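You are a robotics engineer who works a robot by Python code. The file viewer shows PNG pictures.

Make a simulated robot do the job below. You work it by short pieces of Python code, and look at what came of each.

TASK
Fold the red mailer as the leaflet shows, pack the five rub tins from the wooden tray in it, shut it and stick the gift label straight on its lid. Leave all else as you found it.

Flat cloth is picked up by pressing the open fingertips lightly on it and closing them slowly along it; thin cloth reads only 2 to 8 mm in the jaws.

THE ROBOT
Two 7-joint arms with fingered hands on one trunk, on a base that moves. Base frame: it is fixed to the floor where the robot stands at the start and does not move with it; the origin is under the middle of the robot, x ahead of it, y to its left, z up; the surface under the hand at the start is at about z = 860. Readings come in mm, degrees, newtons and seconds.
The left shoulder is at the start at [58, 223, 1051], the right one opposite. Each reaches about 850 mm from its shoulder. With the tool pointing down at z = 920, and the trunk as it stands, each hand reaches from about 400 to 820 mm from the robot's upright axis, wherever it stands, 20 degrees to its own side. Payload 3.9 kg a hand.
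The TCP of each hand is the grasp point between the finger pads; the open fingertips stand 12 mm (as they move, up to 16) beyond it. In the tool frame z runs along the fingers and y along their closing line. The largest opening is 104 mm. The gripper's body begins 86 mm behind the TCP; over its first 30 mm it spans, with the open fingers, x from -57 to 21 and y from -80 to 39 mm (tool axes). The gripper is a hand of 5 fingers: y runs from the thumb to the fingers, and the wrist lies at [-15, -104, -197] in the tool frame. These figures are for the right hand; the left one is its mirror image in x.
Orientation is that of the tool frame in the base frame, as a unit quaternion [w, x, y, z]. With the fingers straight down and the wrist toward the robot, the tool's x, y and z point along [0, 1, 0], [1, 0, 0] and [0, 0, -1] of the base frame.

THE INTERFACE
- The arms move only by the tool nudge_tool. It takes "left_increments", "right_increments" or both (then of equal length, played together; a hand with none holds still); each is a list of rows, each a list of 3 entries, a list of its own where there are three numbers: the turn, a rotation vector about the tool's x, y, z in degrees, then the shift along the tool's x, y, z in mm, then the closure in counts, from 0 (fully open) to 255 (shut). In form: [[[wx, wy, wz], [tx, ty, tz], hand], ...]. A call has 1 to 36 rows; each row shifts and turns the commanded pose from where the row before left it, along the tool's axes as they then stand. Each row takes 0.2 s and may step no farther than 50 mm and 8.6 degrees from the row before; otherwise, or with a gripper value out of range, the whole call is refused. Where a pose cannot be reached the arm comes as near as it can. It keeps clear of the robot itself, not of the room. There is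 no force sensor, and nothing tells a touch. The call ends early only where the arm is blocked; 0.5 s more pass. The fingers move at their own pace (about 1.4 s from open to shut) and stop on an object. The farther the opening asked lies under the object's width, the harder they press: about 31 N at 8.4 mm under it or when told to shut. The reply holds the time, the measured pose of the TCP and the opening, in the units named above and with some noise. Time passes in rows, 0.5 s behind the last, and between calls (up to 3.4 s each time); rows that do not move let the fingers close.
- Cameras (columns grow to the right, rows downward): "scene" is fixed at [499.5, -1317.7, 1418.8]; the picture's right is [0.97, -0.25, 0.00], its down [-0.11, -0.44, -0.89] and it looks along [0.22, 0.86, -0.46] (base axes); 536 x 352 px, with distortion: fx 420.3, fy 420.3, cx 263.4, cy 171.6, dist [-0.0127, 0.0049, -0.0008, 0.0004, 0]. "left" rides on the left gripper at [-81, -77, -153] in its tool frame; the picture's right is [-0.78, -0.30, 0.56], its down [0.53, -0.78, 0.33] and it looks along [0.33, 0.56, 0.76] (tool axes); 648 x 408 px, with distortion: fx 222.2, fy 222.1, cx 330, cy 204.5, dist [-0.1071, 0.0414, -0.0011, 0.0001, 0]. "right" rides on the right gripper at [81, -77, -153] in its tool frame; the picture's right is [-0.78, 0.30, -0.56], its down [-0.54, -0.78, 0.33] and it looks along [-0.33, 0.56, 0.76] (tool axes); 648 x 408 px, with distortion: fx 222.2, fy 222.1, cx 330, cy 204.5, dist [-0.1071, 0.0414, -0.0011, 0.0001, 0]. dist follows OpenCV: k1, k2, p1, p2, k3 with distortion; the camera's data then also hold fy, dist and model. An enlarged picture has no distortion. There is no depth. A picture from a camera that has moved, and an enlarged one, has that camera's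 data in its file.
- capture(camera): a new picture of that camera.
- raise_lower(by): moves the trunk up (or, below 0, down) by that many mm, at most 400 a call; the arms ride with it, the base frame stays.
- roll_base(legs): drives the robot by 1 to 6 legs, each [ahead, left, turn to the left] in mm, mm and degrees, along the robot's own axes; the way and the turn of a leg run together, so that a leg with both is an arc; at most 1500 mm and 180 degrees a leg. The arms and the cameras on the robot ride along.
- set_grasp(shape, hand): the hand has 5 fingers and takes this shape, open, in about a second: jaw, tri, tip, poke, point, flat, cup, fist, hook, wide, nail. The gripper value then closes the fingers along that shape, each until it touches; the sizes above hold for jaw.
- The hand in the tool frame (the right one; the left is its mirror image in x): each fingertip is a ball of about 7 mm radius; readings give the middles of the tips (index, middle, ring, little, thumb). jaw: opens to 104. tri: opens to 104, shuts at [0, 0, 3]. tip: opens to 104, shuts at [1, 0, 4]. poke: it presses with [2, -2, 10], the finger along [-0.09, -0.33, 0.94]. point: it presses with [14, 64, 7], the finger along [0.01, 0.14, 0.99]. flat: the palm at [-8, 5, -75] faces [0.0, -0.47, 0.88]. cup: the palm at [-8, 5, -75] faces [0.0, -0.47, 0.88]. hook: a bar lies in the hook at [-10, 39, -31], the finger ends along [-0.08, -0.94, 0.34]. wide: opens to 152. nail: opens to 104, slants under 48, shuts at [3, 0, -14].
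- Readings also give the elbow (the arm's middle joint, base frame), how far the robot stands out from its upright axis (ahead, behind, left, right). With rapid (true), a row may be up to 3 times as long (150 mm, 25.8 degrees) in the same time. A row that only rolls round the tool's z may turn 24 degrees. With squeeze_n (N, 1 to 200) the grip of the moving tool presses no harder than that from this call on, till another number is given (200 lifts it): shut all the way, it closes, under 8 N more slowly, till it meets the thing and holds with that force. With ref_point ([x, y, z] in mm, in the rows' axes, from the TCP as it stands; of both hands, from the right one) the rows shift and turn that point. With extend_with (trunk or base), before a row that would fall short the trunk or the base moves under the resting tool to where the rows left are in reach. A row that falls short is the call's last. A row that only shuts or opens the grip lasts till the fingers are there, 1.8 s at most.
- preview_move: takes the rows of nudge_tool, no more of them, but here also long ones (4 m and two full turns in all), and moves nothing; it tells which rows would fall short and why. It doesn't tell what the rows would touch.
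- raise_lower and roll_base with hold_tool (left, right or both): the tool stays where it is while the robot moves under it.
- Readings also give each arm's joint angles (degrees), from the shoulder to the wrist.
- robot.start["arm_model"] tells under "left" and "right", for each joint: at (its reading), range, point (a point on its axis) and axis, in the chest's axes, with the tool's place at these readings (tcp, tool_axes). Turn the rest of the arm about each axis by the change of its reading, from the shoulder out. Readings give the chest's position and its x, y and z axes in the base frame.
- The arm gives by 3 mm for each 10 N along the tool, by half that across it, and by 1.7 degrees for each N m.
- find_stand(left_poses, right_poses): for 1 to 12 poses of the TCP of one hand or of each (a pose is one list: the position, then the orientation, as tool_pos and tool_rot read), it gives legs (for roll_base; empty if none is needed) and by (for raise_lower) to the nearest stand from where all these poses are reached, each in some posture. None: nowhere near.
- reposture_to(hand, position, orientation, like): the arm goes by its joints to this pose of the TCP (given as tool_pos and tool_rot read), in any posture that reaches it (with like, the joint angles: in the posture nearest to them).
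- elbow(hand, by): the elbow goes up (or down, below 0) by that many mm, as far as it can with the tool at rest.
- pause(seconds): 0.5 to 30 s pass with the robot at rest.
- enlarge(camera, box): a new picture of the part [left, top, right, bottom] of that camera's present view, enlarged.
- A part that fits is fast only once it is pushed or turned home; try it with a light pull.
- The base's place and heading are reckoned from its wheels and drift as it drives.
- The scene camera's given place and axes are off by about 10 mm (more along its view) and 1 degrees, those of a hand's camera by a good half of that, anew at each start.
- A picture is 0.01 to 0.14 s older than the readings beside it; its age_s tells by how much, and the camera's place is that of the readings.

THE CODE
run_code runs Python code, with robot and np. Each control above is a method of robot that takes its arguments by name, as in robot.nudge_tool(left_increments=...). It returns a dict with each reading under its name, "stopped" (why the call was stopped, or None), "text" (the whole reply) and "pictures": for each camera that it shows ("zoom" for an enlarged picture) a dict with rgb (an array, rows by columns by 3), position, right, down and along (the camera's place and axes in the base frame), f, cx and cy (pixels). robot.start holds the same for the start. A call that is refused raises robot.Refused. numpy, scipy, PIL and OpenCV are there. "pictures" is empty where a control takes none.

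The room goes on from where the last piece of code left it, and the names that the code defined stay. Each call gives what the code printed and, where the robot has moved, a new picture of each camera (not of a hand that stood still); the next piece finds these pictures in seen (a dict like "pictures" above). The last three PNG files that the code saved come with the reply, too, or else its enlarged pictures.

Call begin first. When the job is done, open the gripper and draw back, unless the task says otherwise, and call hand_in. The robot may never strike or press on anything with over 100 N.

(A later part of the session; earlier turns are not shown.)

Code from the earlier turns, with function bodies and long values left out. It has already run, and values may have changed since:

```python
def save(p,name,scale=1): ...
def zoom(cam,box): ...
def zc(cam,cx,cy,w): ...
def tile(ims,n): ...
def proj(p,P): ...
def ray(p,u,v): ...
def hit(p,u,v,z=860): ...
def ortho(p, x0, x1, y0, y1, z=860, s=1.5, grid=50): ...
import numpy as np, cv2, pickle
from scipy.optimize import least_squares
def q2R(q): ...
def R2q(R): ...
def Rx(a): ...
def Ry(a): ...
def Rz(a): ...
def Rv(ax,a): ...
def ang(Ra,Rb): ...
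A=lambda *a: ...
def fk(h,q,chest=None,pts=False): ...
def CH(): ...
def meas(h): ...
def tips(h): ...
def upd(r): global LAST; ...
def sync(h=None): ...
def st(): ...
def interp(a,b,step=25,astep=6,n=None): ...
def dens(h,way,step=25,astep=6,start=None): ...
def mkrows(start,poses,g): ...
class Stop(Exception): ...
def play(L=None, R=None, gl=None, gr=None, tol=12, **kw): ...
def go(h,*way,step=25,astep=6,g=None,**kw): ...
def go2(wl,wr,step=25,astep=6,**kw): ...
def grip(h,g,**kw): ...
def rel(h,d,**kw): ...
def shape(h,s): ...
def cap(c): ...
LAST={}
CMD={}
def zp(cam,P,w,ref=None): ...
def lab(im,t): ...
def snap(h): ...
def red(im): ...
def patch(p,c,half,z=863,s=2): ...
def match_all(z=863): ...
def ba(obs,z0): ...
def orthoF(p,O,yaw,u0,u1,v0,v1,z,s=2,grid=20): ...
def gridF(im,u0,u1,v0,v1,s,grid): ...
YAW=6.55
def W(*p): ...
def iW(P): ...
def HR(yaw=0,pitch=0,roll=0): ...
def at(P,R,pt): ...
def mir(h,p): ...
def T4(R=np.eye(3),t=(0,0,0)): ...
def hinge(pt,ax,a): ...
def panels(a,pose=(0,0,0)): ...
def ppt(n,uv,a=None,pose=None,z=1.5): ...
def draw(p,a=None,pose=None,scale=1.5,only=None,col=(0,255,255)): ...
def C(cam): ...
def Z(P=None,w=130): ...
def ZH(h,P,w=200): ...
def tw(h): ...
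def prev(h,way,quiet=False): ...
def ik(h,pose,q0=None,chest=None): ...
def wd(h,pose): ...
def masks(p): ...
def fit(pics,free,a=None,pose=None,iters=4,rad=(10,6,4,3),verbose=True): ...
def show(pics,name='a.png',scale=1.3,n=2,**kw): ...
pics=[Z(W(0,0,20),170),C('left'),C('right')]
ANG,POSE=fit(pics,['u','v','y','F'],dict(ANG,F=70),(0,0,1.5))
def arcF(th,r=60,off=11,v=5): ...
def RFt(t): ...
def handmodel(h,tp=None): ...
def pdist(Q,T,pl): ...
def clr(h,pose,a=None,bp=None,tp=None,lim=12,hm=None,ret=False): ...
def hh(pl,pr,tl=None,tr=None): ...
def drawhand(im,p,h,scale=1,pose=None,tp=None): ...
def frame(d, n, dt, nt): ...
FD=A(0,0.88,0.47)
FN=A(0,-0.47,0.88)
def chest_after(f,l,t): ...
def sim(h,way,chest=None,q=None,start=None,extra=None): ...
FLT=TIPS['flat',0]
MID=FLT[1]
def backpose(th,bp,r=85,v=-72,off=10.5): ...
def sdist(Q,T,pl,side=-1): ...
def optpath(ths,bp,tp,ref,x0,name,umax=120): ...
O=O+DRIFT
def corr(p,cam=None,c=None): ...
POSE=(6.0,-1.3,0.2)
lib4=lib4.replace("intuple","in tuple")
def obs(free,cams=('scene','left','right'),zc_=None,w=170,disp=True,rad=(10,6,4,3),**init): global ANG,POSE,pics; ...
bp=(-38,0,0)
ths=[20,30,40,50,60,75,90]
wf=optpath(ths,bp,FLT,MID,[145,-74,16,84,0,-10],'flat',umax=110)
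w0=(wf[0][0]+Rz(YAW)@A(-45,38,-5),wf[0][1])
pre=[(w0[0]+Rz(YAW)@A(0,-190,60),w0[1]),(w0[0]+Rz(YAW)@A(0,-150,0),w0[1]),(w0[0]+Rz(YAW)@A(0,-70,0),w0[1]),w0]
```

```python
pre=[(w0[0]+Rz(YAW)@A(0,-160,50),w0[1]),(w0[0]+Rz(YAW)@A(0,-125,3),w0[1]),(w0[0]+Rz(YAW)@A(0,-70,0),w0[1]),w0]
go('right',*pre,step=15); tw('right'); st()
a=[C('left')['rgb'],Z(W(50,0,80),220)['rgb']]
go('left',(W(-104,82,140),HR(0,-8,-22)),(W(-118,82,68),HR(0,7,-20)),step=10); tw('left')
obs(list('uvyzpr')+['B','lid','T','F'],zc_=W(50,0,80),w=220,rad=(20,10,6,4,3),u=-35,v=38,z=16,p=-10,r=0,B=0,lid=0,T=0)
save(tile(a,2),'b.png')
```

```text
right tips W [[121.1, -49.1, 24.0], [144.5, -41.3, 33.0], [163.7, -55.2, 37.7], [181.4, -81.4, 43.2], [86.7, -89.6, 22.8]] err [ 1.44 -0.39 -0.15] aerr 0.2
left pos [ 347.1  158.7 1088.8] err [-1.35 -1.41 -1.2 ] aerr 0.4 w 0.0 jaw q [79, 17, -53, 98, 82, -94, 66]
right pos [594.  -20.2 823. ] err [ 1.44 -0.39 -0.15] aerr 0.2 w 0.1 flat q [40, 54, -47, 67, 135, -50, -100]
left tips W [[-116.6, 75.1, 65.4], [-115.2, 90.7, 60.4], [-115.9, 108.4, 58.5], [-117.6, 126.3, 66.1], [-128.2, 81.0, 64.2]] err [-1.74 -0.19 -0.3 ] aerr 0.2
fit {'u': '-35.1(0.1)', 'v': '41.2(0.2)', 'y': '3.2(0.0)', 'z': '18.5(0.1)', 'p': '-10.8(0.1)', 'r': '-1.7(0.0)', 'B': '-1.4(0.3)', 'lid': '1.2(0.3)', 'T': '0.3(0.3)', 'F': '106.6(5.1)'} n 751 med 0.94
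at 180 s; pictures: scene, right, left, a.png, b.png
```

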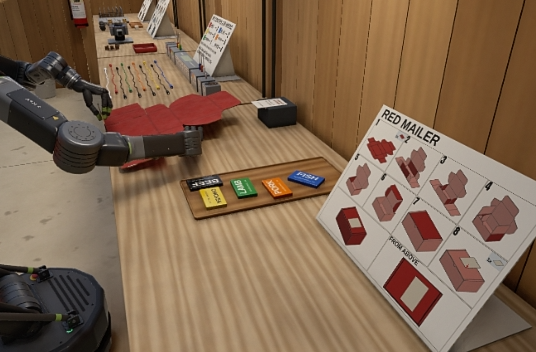

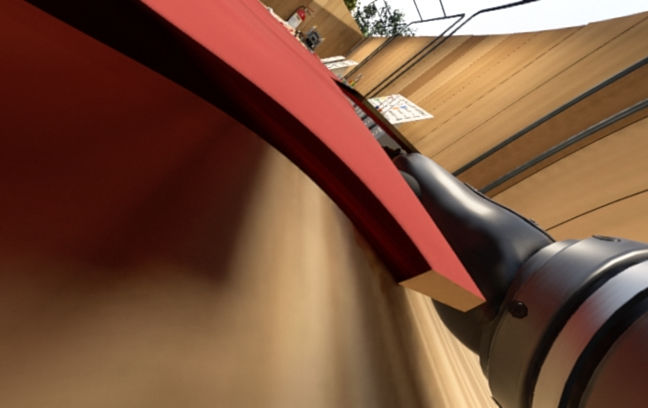

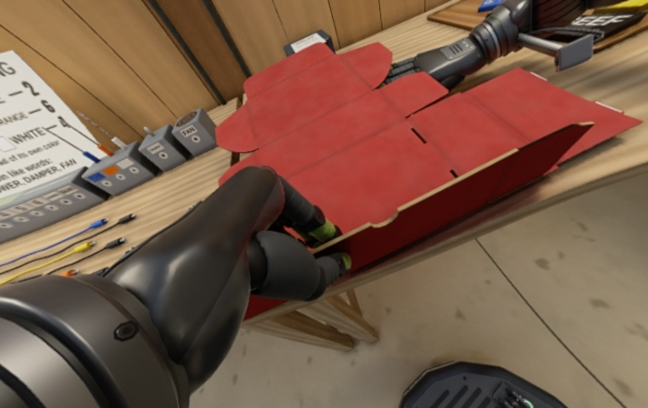

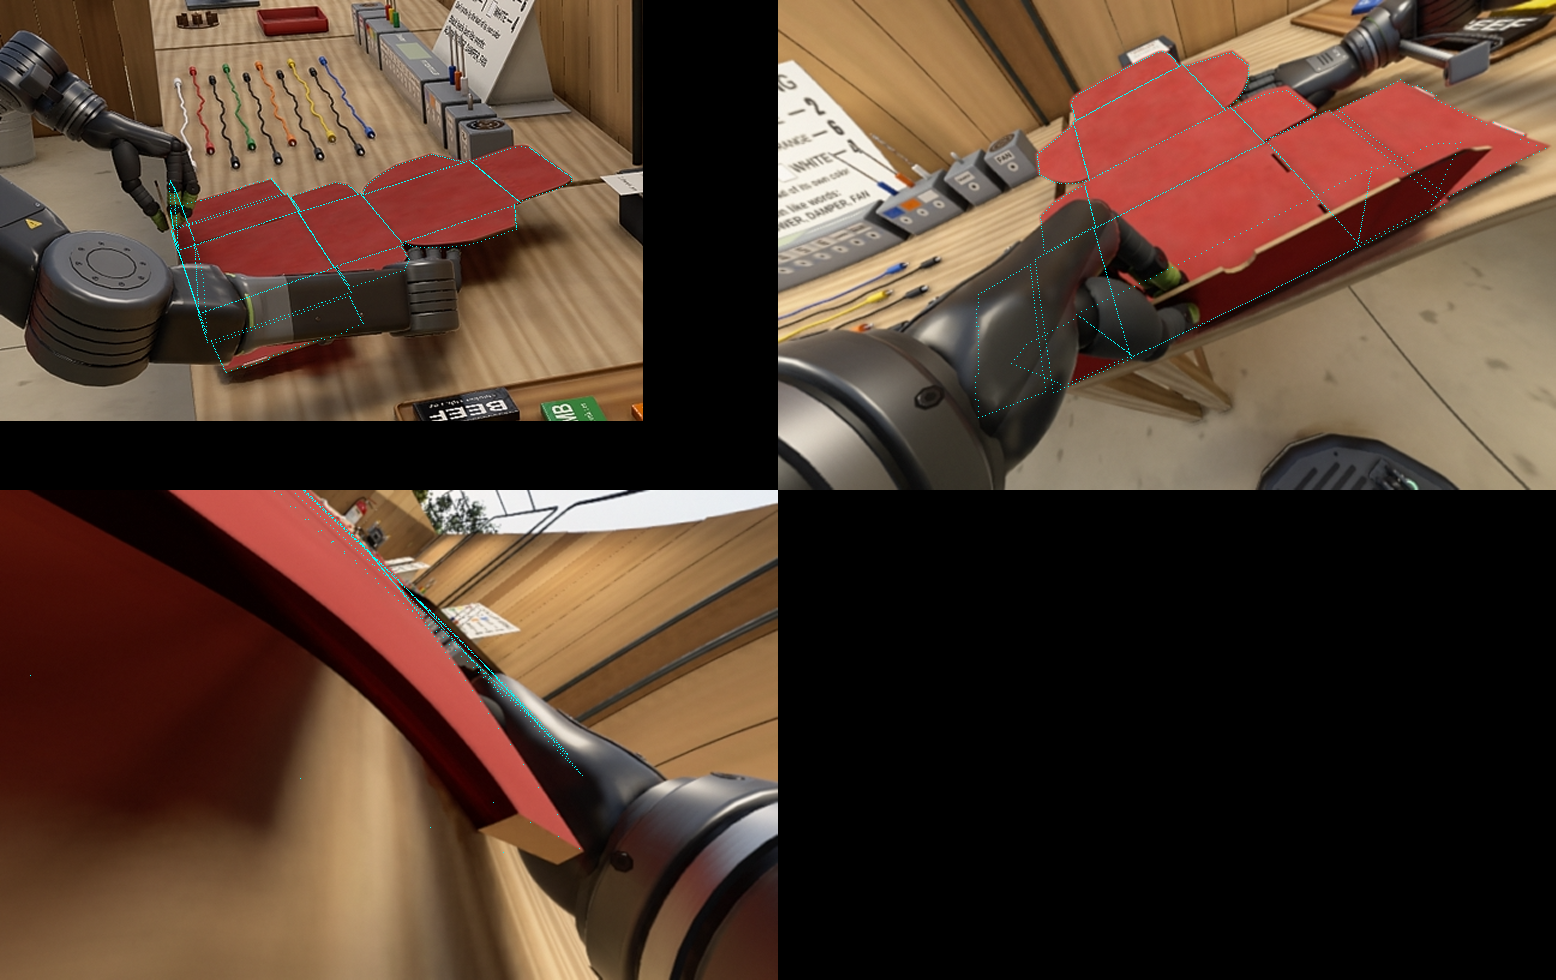

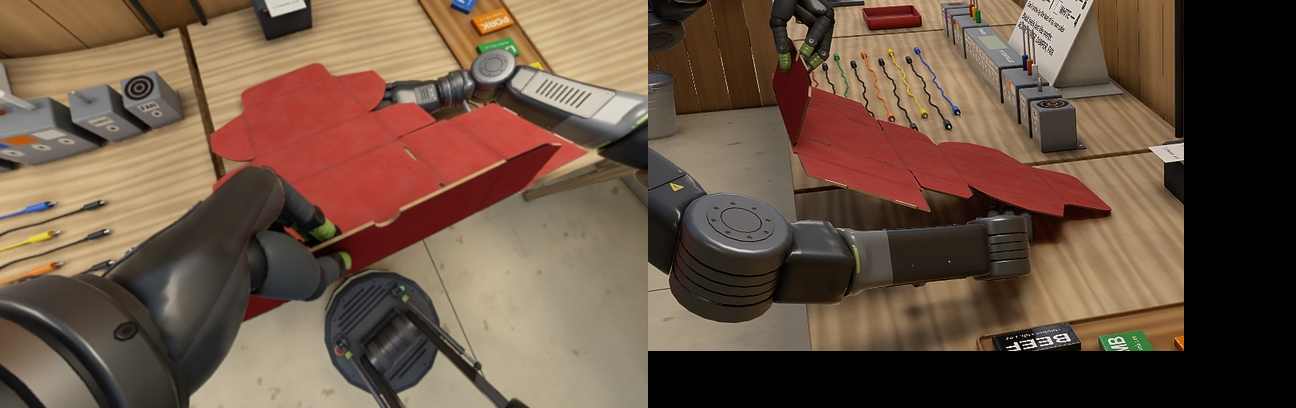

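```python
ANG['F']=88
go('left',(W(-111,82,64),HR(0,7,-20)),step=5)
grip('left',120,squeeze_n=200)
go('left',(W(-111,82,125),HR(0,0,-10)),step=15)
go('left',(W(-40,60,150),HR(-80)),g=0)
obs(list('uvyzpr')+['B'],zc_=W(50,0,80),w=220,rad=(15,10,6,4,3),u=-28,z=15)
print(iW(LAST['right_elbow']),iW(LAST['left_elbow']))
```

```text
fit {'u': '-29.7(0.1)', 'v': '33.8(0.3)', 'y': '2.7(0.0)', 'z': '18.7(0.1)', 'p': '-4.4(0.1)', 'r': '-3.7(0.0)', 'B': '0.6(0.1)'} n 783 med 0.57
[-179.95 -411.54  168.8 ] [-271.69  352.51  249.9 ]
at 188 s; pictures: scene, left, a.png
```

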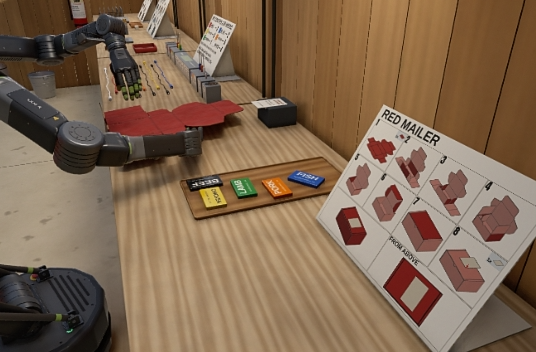

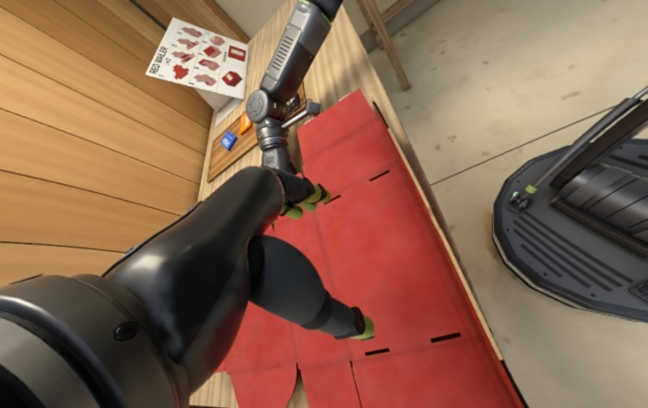

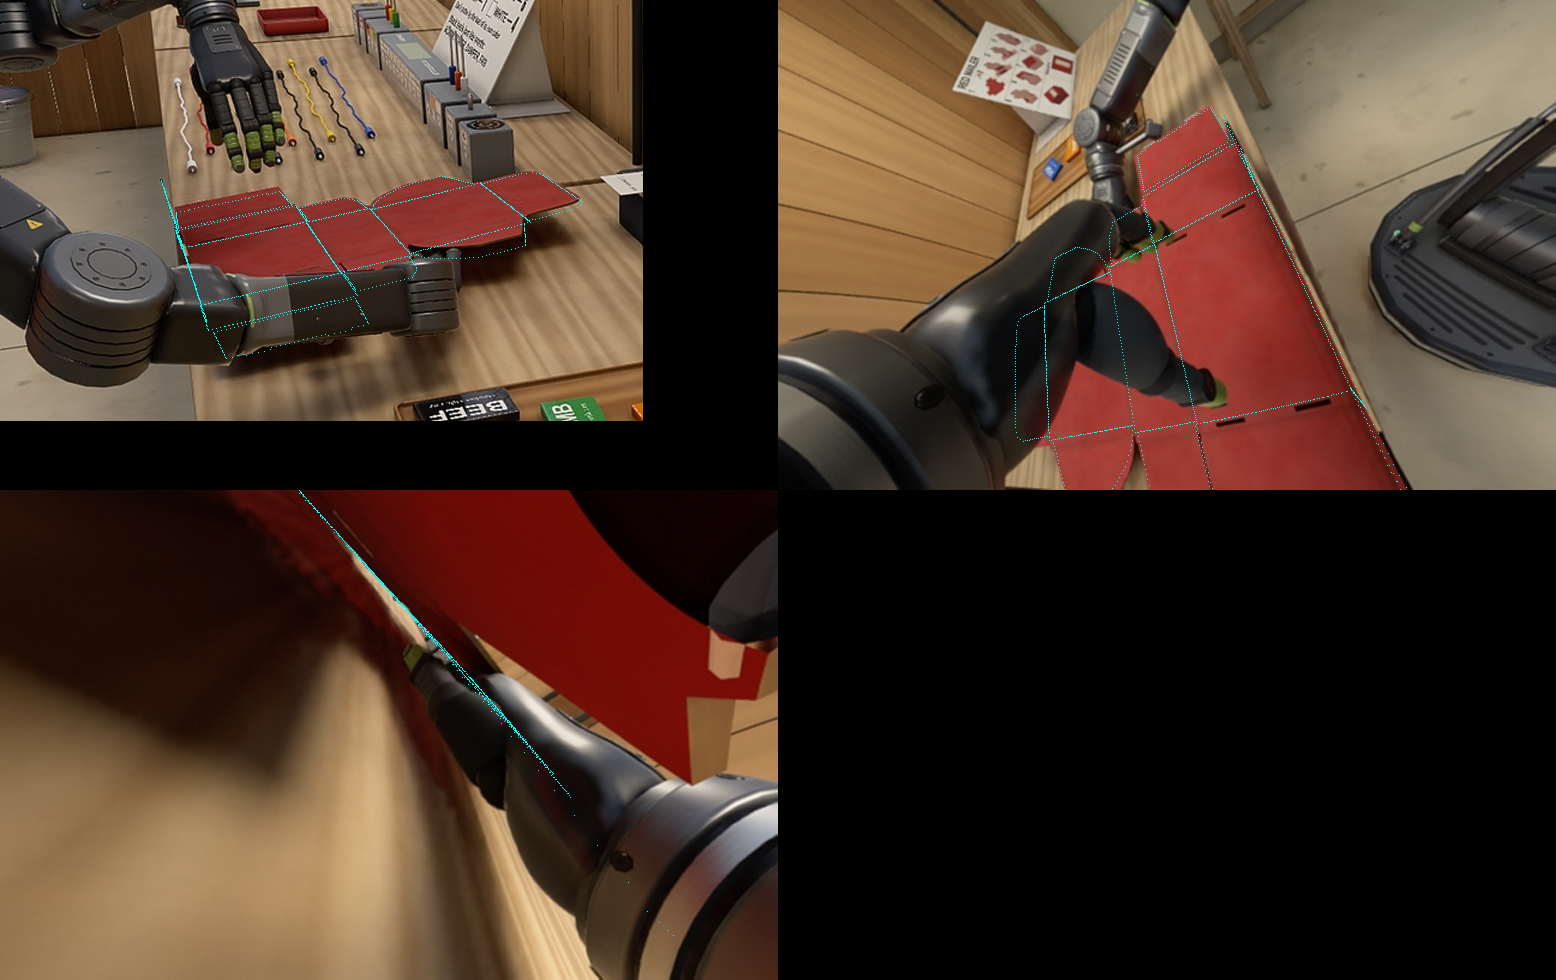

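```python
RL=HR(-80)
go('left',(W(-27,45,60),RL),(W(-27,45,31),RL),step=12)
rel('right',Rz(YAW)@A(10,-28,0),step=7)
rel('right',Rz(YAW)@A(30,0,0),step=10)
a=C('right')['rgb']; b=C('left')['rgb']
go('left',(W(-27,45,10),RL),step=5); tw('left'); tw('right')
obs(list('uvy')+['B','lid','DR','BR'],zc_=W(50,0,80),w=220,rad=(15,10,6,4,3),z=0,p=0,r=0,B=17)
save(tile([a,b],2),'b.png')
```

```text
left tips W [[-22.9, -14.7, 13.1], [-5.6, -13.6, 13.9], [11.1, -9.8, 15.9], [25.1, -4.4, 36.5], [-37.2, 101.9, 13.8]] err [-0.07 -1.51  5.8 ] aerr 1.1
right tips W [[158.2, -75.8, 30.0], [181.6, -68.9, 31.6], [201.6, -82.6, 30.9], [219.5, -109.6, 44.4], [124.2, -116.7, 23.4]] err [-1.   -0.14  0.65] aerr 0.4
fit {'u': '-27.1(0.1)', 'v': '53.6(0.3)', 'y': '4.8(0.0)', 'B': '13.7(0.1)', 'lid': '0.7(0.2)', 'DR': '16.9(0.3)', 'BR': '13.6(0.6)'} n 607 med 1.28
at 199 s; pictures: scene, right, left, a.png, b.png
```

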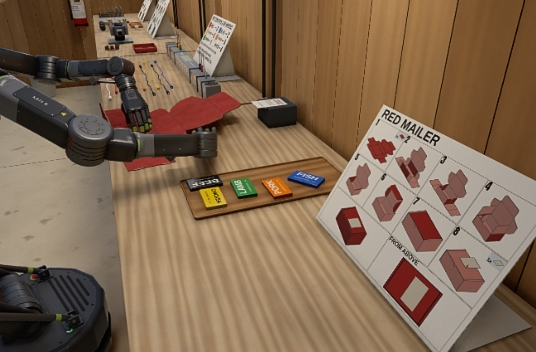

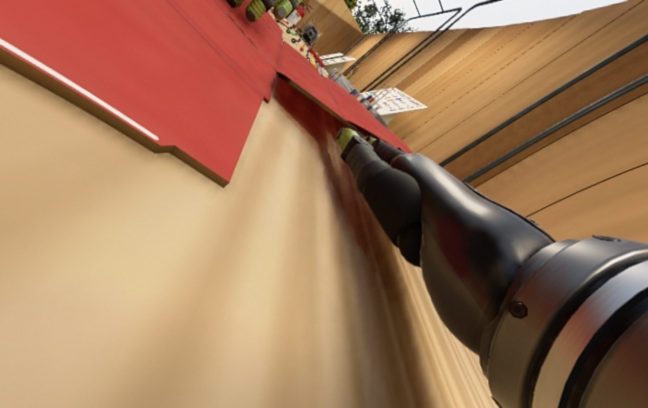

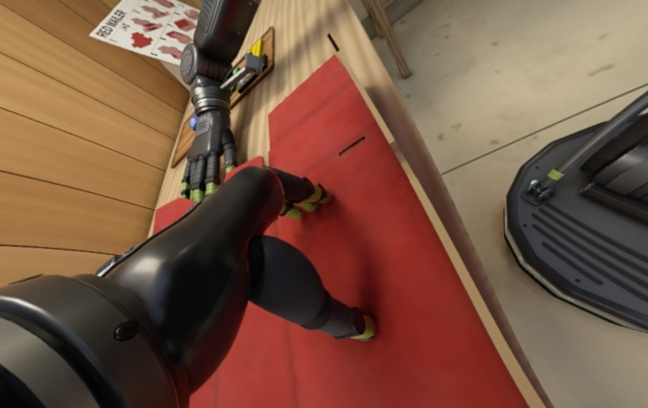

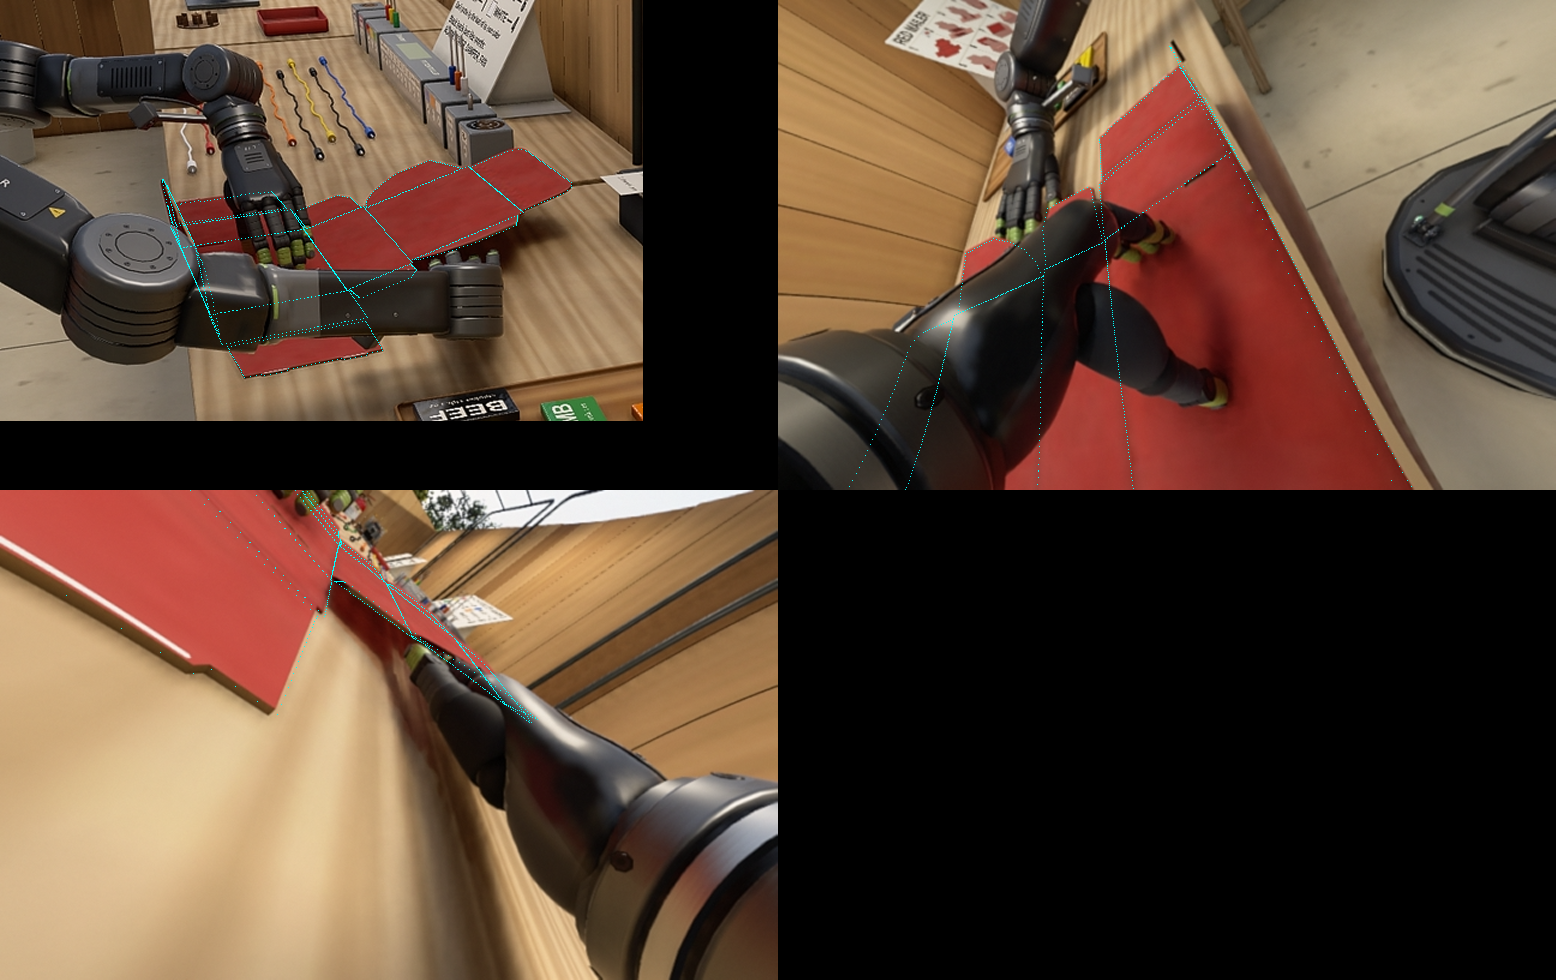

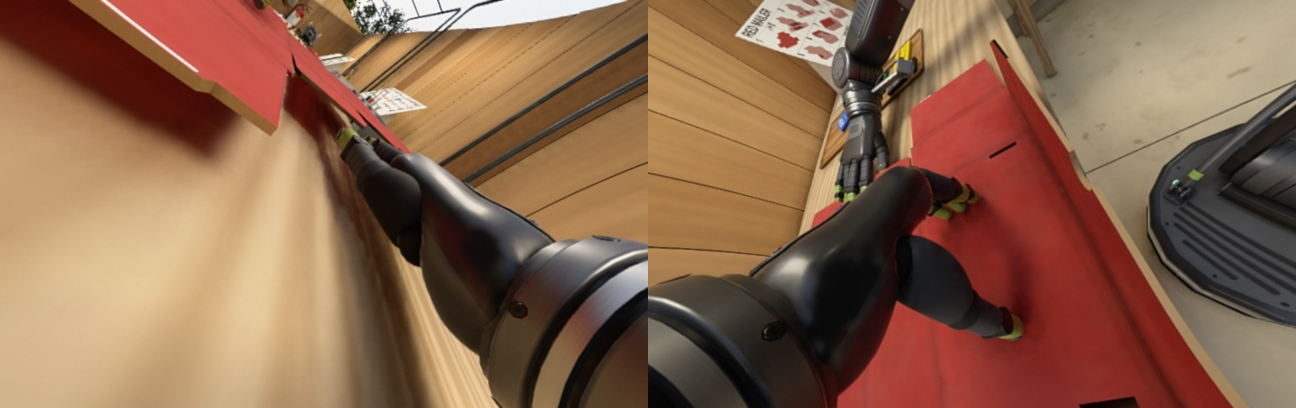

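```python
def BT(bp): return T4(Rz(YAW),O)@T4(Rz(bp[2]),(bp[0],bp[1],0))
def carry(pose,bp0,bp1):
    T=BT(bp1)@np.linalg.inv(BT(bp0)); return (T[:3,:3]@pose[0]+T[:3,3],T[:3,:3]@pose[1])
rel('right',(0,0,-7),step=7)
tgt=(-30,18,-3)
go('left',carry(CMD['left'],POSE,tgt),step=4,astep=1); tw('left')
obs(list('uvy')+['B','lid','DR','BR'],zc_=W(50,0,80),w=220,rad=(15,10,6,4,3),u=tgt[0],v=tgt[1],y=tgt[2],DR=8,BR=3)
print(clr('right',meas('right'),lim=20))
```

```text
left tips W [[-34.5, -49.0, 13.6], [-17.9, -50.8, 13.0], [-0.1, -48.8, 16.2], [14.5, -45.2, 36.7], [-33.2, 69.4, 14.1]] err [ 0.12 -0.24  5.9 ] aerr 1.2
fit {'u': '-27.2(0.1)', 'v': '52.9(0.3)', 'y': '5.2(0.0)', 'B': '8.7(0.1)', 'lid': '2.6(0.2)', 'DR': '15.9(0.5)', 'BR': '-2.8(0.6)'} n 568 med 0.68
DR:-4(middle3) BR:-2(thumb3) table:5(index3)
at 204 s; pictures: scene, right, left, a.png
```

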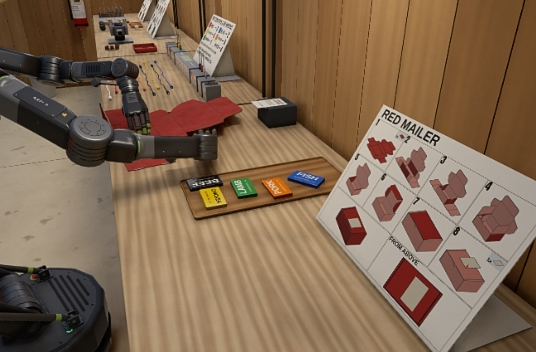

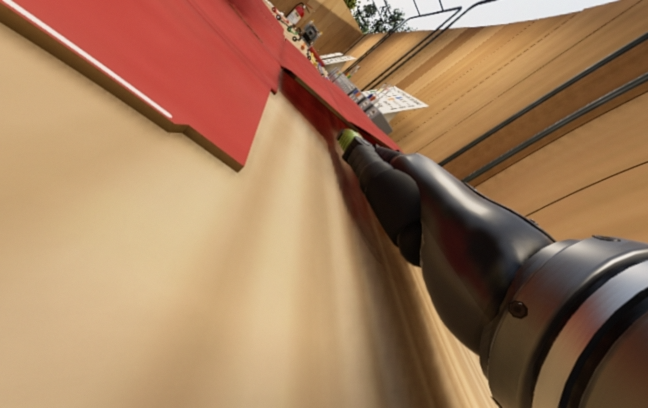

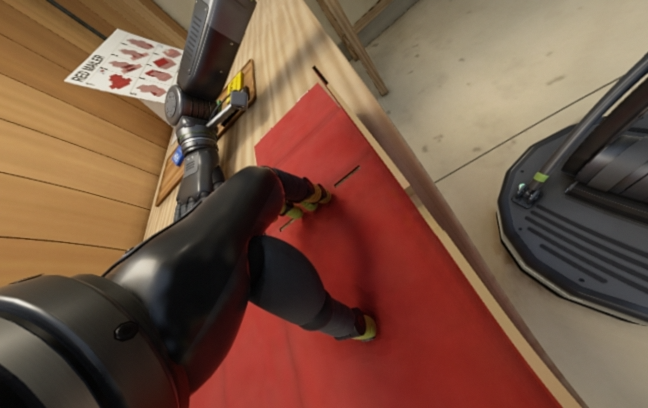

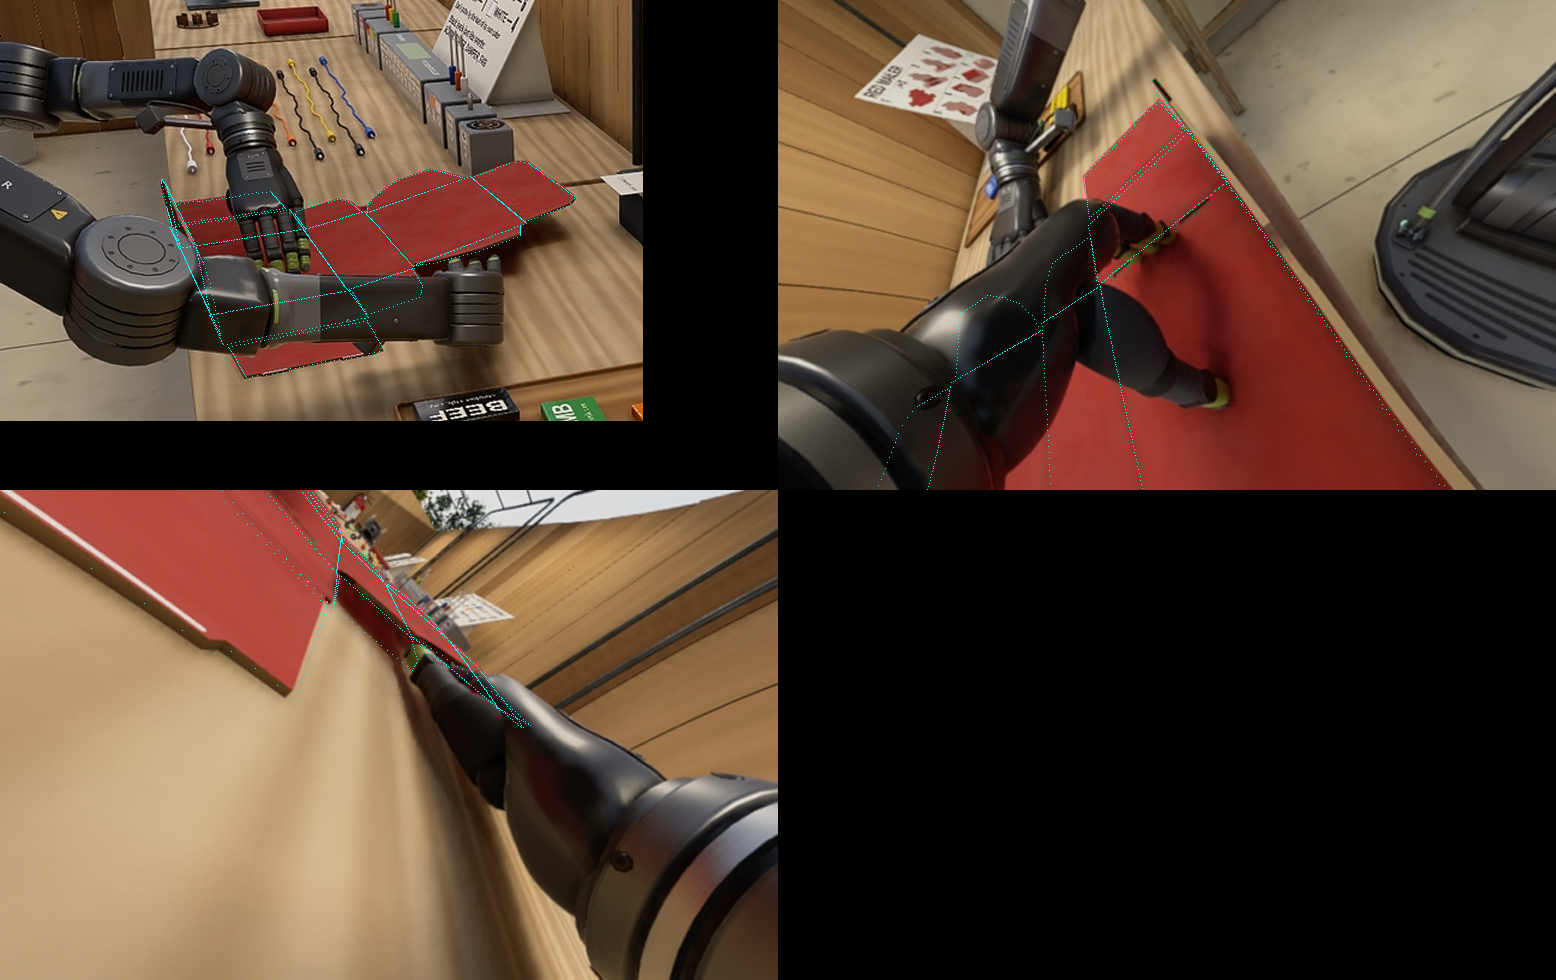

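```python
ANG.update(lid=0,DR=0,BR=0,T=0)
def optpath(ths,bp,tp,ref,x0,name,umax=120,tab=20,r0=85,v0=-75,ang=None):
    hm=handmodel('right',tp); P,rr,nm=hm; out=[]; xp=np.array(x0,float); X=[]
    tipm=np.array([n[-1] in '23' and not n.startswith('thumb') for n in nm])
    for k,th in enumerate(ths):
        g=lambda z: z[k] if hasattr(z,'__len__') else z
        aa=dict(ANG,B=th,**(ang or {})); PN=panels(aa,bp); Tb=PN['B'][0]
        def pose(x):
            r,v,off,yaw,el,rl=x
            d=Rz(yaw)@A(np.cos(np.radians(el)),0,np.sin(np.radians(el)))
            R=Rz(bp[2])@frame(d,Rv(d,rl)@A(0,0,-1),FD,FN)
            return at(Tb[:3,:3]@A(77+r,v,1.5-off)+Tb[:3,3],R,ref)
        def f(x):
            ps=pose(x); Q=ps[0]+P@ps[1].T; D={n:sdist(Q,*PN[n])-rr for n in('BR','DR')}
            dw=sdist(Q,Tb,np.array([[77,-110,0],[160,-110,0],[310,-102,0],[310,102,0],[77,110,0.]]))-rr; w=iW(Q)
            wr=iW(ps[0]+ps[1]@A(-15,-104,-197))
            return np.concatenate([[dw[tipm].min()*3,min(dw[~tipm].min()-4,0)*2,min(D['BR'].min()-6,0)*2,min(D['DR'].min()-1,0),min((w[:,2]-rr).min()-g(tab),0)*2,max(wr[0]-g(umax),0)*0.15,min(wr[2]-90,0)*0.2,(x[0]-g(r0))*0.06,(x[1]-g(v0))*0.3,(x[2]-11)*0.1],(x-xp)*[.02,.02,0,.08,.08,.08]])
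        s=least_squares(f,xp,jac=lambda x:np.stack([(f(x+e*.5)-f(x-e*.5)) for e in np.eye(6)],1),max_nfev=60); xp=s.x; out.append(pose(xp)); X.append(xp)
        print(name,th,np.round(xp).astype(int),'wr',np.round(iW(out[-1][0]+out[-1][1]@A(-15,-104,-197))).astype(int),clr('right',out[-1],aa,bp,hm=hm,lim=22))
    return out
bp=POSE[:3]
ths=[13,17,22,30,40,50,60,75,90]
wf=optpath(ths,bp,FLT,MID,[145,-110,16,78,0,-13],'flat',umax=[135,135,135,130,120,110,100,90,80],tab=[6,8,10,14,18,20,20,20,20],v0=[-100,-85,-78,-75,-75,-75,-75,-75,-75],r0=[130,130,130,120,110,100,90,85,85],ang=dict(DR=6))
sim('right',wf); prev('right',wf)
```

```text
flat 13 [165 -99  12  70   1 -15] wr [ 143 -283   82] DR:-3(index1) lid:2(middle3) table:6(thumb3) R3:11(camera) BR:12(thumb2) B:22(thumb3)
flat 17 [157 -87  15  72   1 -19] wr [ 138 -274   85] DR:-1(middle1) lid:1(middle2) BR:7(thumb2) R3:8(camera) table:8(thumb3) B:12(thumb3)
flat 22 [156 -80  16  74   2 -24] wr [ 138 -269   90] DR:-0(index1) lid:1(middle2) R3:7(camera) BR:8(thumb2) B:9(thumb3) table:10(camera)
flat 30 [154 -77  16  76   4 -27] wr [ 136 -271   98] DR:-1(index1) lid:1(middle2) BR:6(thumb3) B:6(thumb3) R3:11(camera) table:14(camera)
flat 40 [149 -74  17  80   3 -39] wr [ 127 -270  119] DR:-1(index1) lid:1(middle2) BR:6(thumb3) B:7(thumb3) R3:16(camera) table:18(camera)
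flat 50 [149 -75  17  83   4 -46] wr [ 116 -275  128] DR:-1(index1) lid:1(middle2) BR:6(thumb3) B:8(thumb3) R3:19(camera) table:20(camera)
flat 60 [134 -74  16  89  -1 -64] wr [ 104 -278  144] DR:0(middle1) lid:1(middle2) BR:6(thumb3) B:15(thumb3) table:20(camera)
flat 75 [103 -74  13  94  -8 -79] wr [  85 -280  152] lid:0(middle2) DR:0(middle2) B:5(index2) BR:6(index2) table:21(camera)
flat 90 [103 -75  10 100 -12 -86] wr [  80 -281  171] lid:0(middle2) DR:1(middle2) B:4(index2) BR:6(index2)
[  50   43  -48   47  132  -50 -104] e 0.0 wd 594 elb [-142 -350  159] 
[  49   44  -47   51  131  -48 -107] e 0.0 wd 587 elb [-145 -353  157] 
[  48   43  -46   52  131  -48 -111] e 0.0 wd 584 elb [-146 -353  156] 
[  47   44  -44   54  133  -49 -115] e 0.0 wd 580 elb [-149 -357  156] 
[  46   47  -41   61  131  -47 -123] e 0.0 wd 563 elb [-156 -372  158] 
[  42   48  -37   66  133  -46 -129] e 0.0 wd 550 elb [-166 -384  155] 
[  39   50  -33   72  131  -47 -144] e 0.0 wd 534 elb [-175 -395  154] 
[  35   52  -30   78  129  -48 -159] e 0.0 wd 514 elb [-189 -409  152] 
[  35   54  -28   81  129  -53 -165] e 0.0 wd 504 elb [-191 -416  158] 
every row is in reach
at 205 s; pictures: scene
```

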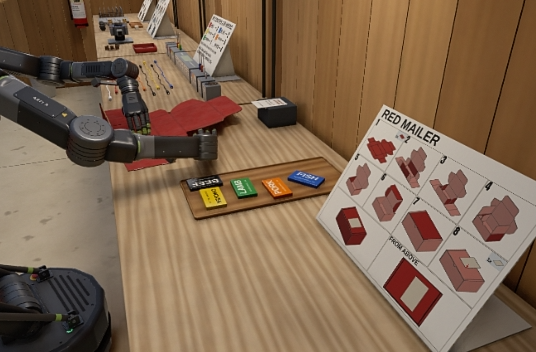

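```python
print(clr('left',meas('left'),dict(ANG,B=95,lid=15),lim=40))
w=(wf[0][0]+Rz(YAW+5)@A(0,-35,-4),wf[0][1])
go('right',w,*wf[:3],step=8,astep=3); tw('right')
obs(list('uvy')+['B','lid','DR'],zc_=W(50,0,80),w=220,rad=(20,10,6,4,3),B=19,lid=5,DR=6,disp=False)
a=draw(pics[0],scale=1.2)
go('right',*wf[3:5],step=8,astep=3); tw('right'); tw('left')
obs(list('uvy')+['B','lid','DR'],zc_=W(50,0,80),w=220,rad=(20,10,6,4,3),B=35,lid=9,DR=6)
print(iW(LAST['right_elbow']))
```

```text
lid:-32(wrist) T:-28(wrist) DL:-3(wrist) floor:2(middle3) table:5(middle3) R:5(middle3) B:20(palm) BR:32(little2) DR:32(little1)
right tips W [[187.9, -16.1, 31.8], [207.0, -7.1, 45.2], [226.1, -20.6, 49.9], [240.8, -50.1, 63.5], [148.9, -53.3, 23.0]] err [-0.27 -0.87 -0.06] aerr 0.1
fit {'u': '-35.1(0.1)', 'v': '52.9(0.4)', 'y': '7.6(0.0)', 'B': '19.5(0.2)', 'lid': '5.6(0.2)', 'DR': '17.2(0.3)'} n 464 med 0.81
right tips W [[167.5, -13.6, 69.7], [181.2, -3.0, 89.2], [199.9, -14.2, 97.2], [213.2, -42.0, 115.0], [136.7, -54.1, 53.4]] err [-0.05 -0.18  2.31] aerr 0.3
left tips W [[-34.1, -51.0, 12.8], [-17.3, -52.5, 12.2], [0.3, -50.9, 15.5], [14.9, -47.3, 36.0], [-32.3, 64.9, 12.8]] err [ 0.92 -2.14  5.1 ] aerr 1.3
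fit {'u': '-36.0(0.1)', 'v': '51.9(0.3)', 'y': '8.3(0.0)', 'B': '36.0(0.1)', 'lid': '7.1(0.2)', 'DR': '16.0(0.3)'} n 503 med 0.78
[-156.87 -377.15  165.  ]
at 213 s; pictures: scene, right, left, a.png
```

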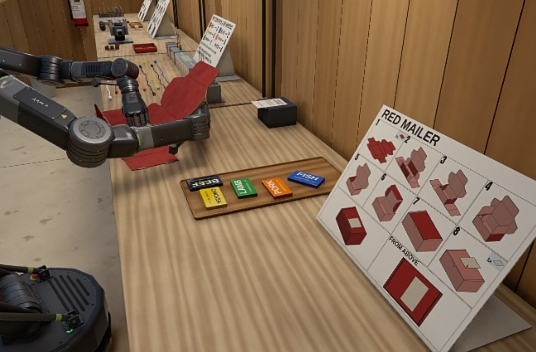

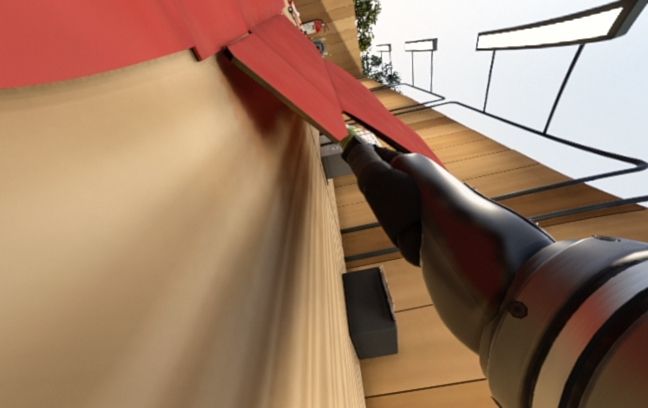

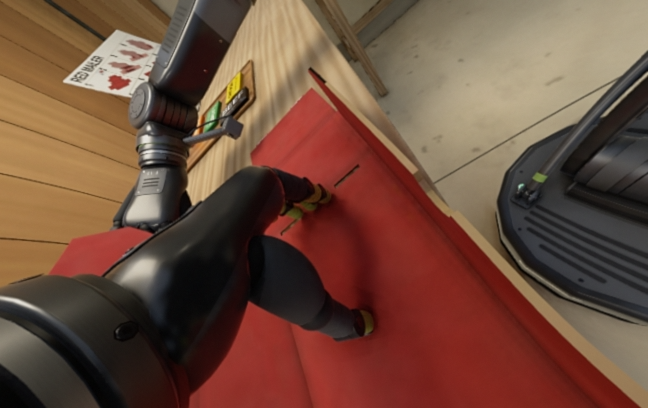

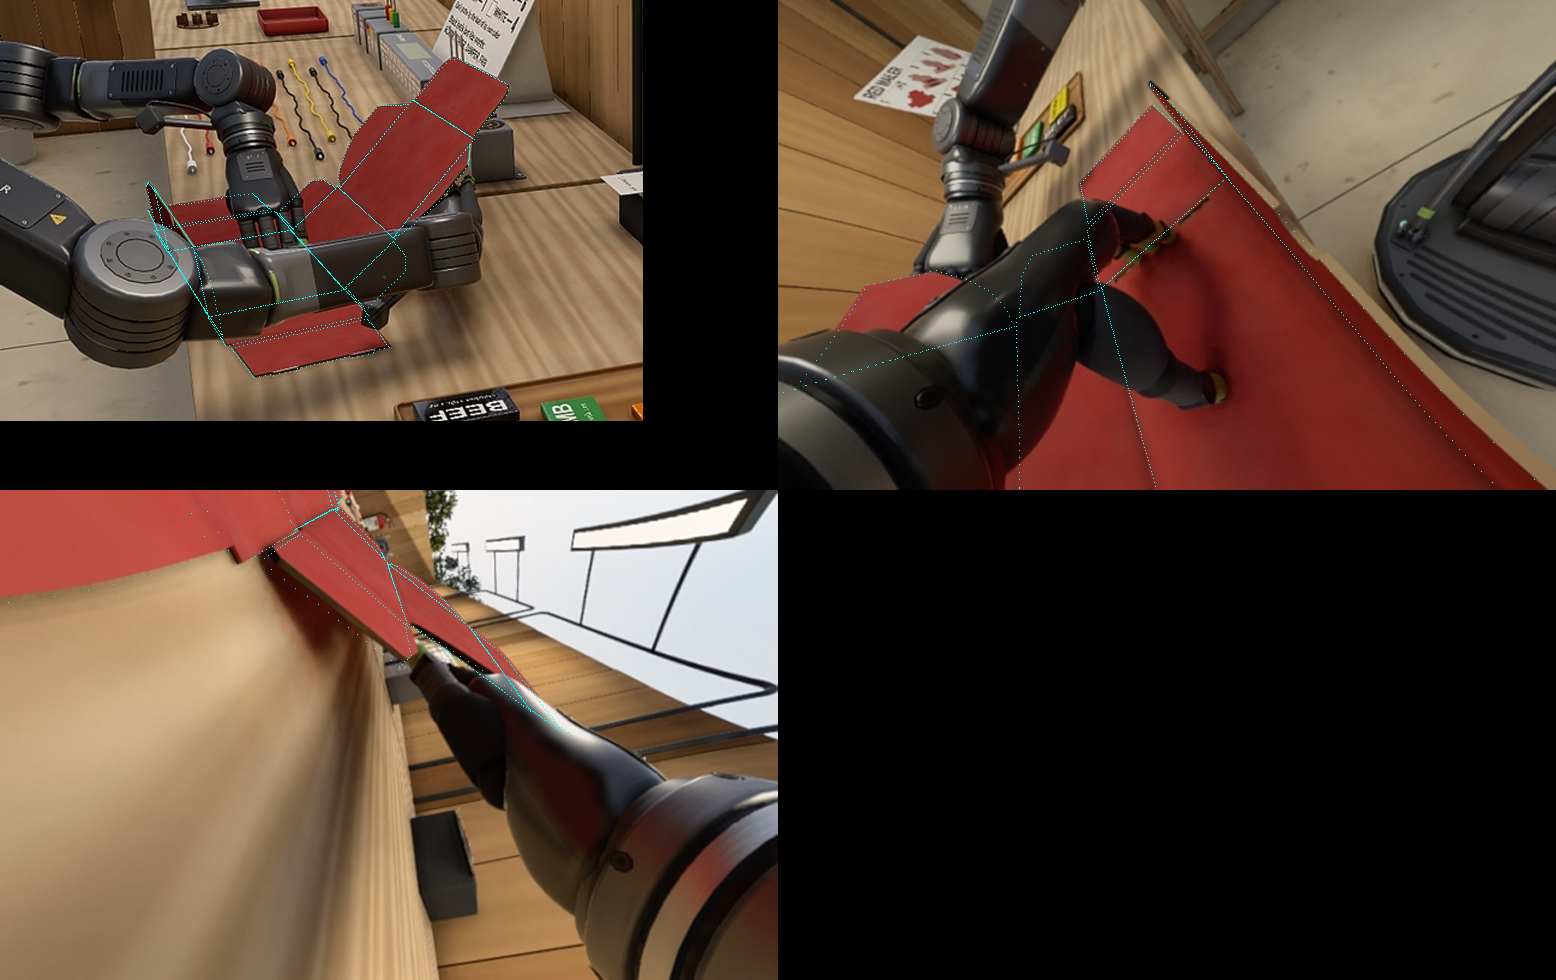

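```python
rel('left',(0,0,-4),step=2); tw('left'); print(LAST['left_fingertips'])
bp=POSE[:3]
ths=[45,55,65,75,83]
wf=optpath(ths,bp,FLT,MID,[145,-75,17,80,3,-42],'flat',umax=[120,110,100,90,80],tab=20,r0=[120,105,95,90,90],ang=dict(DR=10,lid=3))
print(clr('left',meas('left'),dict(ANG,B=83,lid=8),lim=40))
if prev('right',wf):
    go('right',*wf[:3],step=8,astep=3); tw('right'); tw('left')
    obs(list('uvy')+['B','lid','DR','BR'],zc_=W(0,0,120),w=220,rad=(20,10,6,4,3),B=63,lid=6,DR=12,BR=0)
    print(iW(LAST['right_elbow']))
```

```text
left tips W [[-34.8, -51.7, 12.4], [-18.4, -51.7, 12.3], [-0.5, -51.6, 15.3], [14.1, -48.0, 35.9], [-34.0, 62.8, 11.7]] err [ 0.22 -2.94  8.8 ] aerr 1.4
[[-5.9, 58.0, 3.5], [10.5, 58.6, 3.9], [28.5, 59.2, 1.1], [43.4, 56.6, -19.4], [-0.7, -56.4, 1.9]]
flat 45 [140 -75  18  82  -1 -50] wr [ 121 -264  135] DR:2(palm) lid:4(middle2) BR:6(thumb3) B:12(thumb3) table:20(camera) R3:21(camera)
flat 55 [126 -75  19  87  -4 -63] wr [ 112 -268  145] DR:4(middle2) lid:4(middle2) BR:6(thumb2) B:18(index2) table:20(camera)
flat 65 [108 -75  18  91  -8 -72] wr [ 102 -272  150] DR:4(middle2) lid:4(middle2) BR:6(thumb2) B:8(index2) table:20(camera)
flat 75 [103 -75  14  94  -8 -80] wr [  91 -276  151] lid:1(middle2) DR:1(middle2) B:5(index2) BR:6(index2) table:20(camera)
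flat 83 [104 -75  12  95  -8 -85] wr [  80 -279  151] lid:1(middle2) DR:1(middle2) B:4(index2) BR:6(index2) table:21(camera)
floor:-0(thumb3) table:3(thumb3) R:4(middle3) lid:19(wrist) T:23(wrist) DL:32(wrist) B:33(palm) BR:36(little3)
every row is in reach
right tips W [[110.8, -17.4, 73.7], [112.7, -2.8, 94.7], [122.3, -8.1, 114.1], [128.4, -30.0, 140.8], [104.2, -67.3, 53.5]] err [-0.88 -0.61  1.64] aerr 0.1
left tips W [[-34.6, -51.9, 12.9], [-18.1, -51.8, 12.7], [-0.2, -51.6, 15.7], [14.4, -47.9, 36.2], [-33.9, 62.3, 12.5]] err [ 0.42 -3.04  8.9 ] aerr 1.6
fit {'u': '-35.6(0.1)', 'v': '50.7(0.3)', 'y': '8.3(0.0)', 'B': '64.5(0.1)', 'lid': '2.8(0.2)', 'DR': '14.5(0.4)', 'BR': '1.2(0.4)'} n 523 med 0.83
[-174.24 -397.8   160.8 ]
at 221 s; pictures: scene, right, a.png
```

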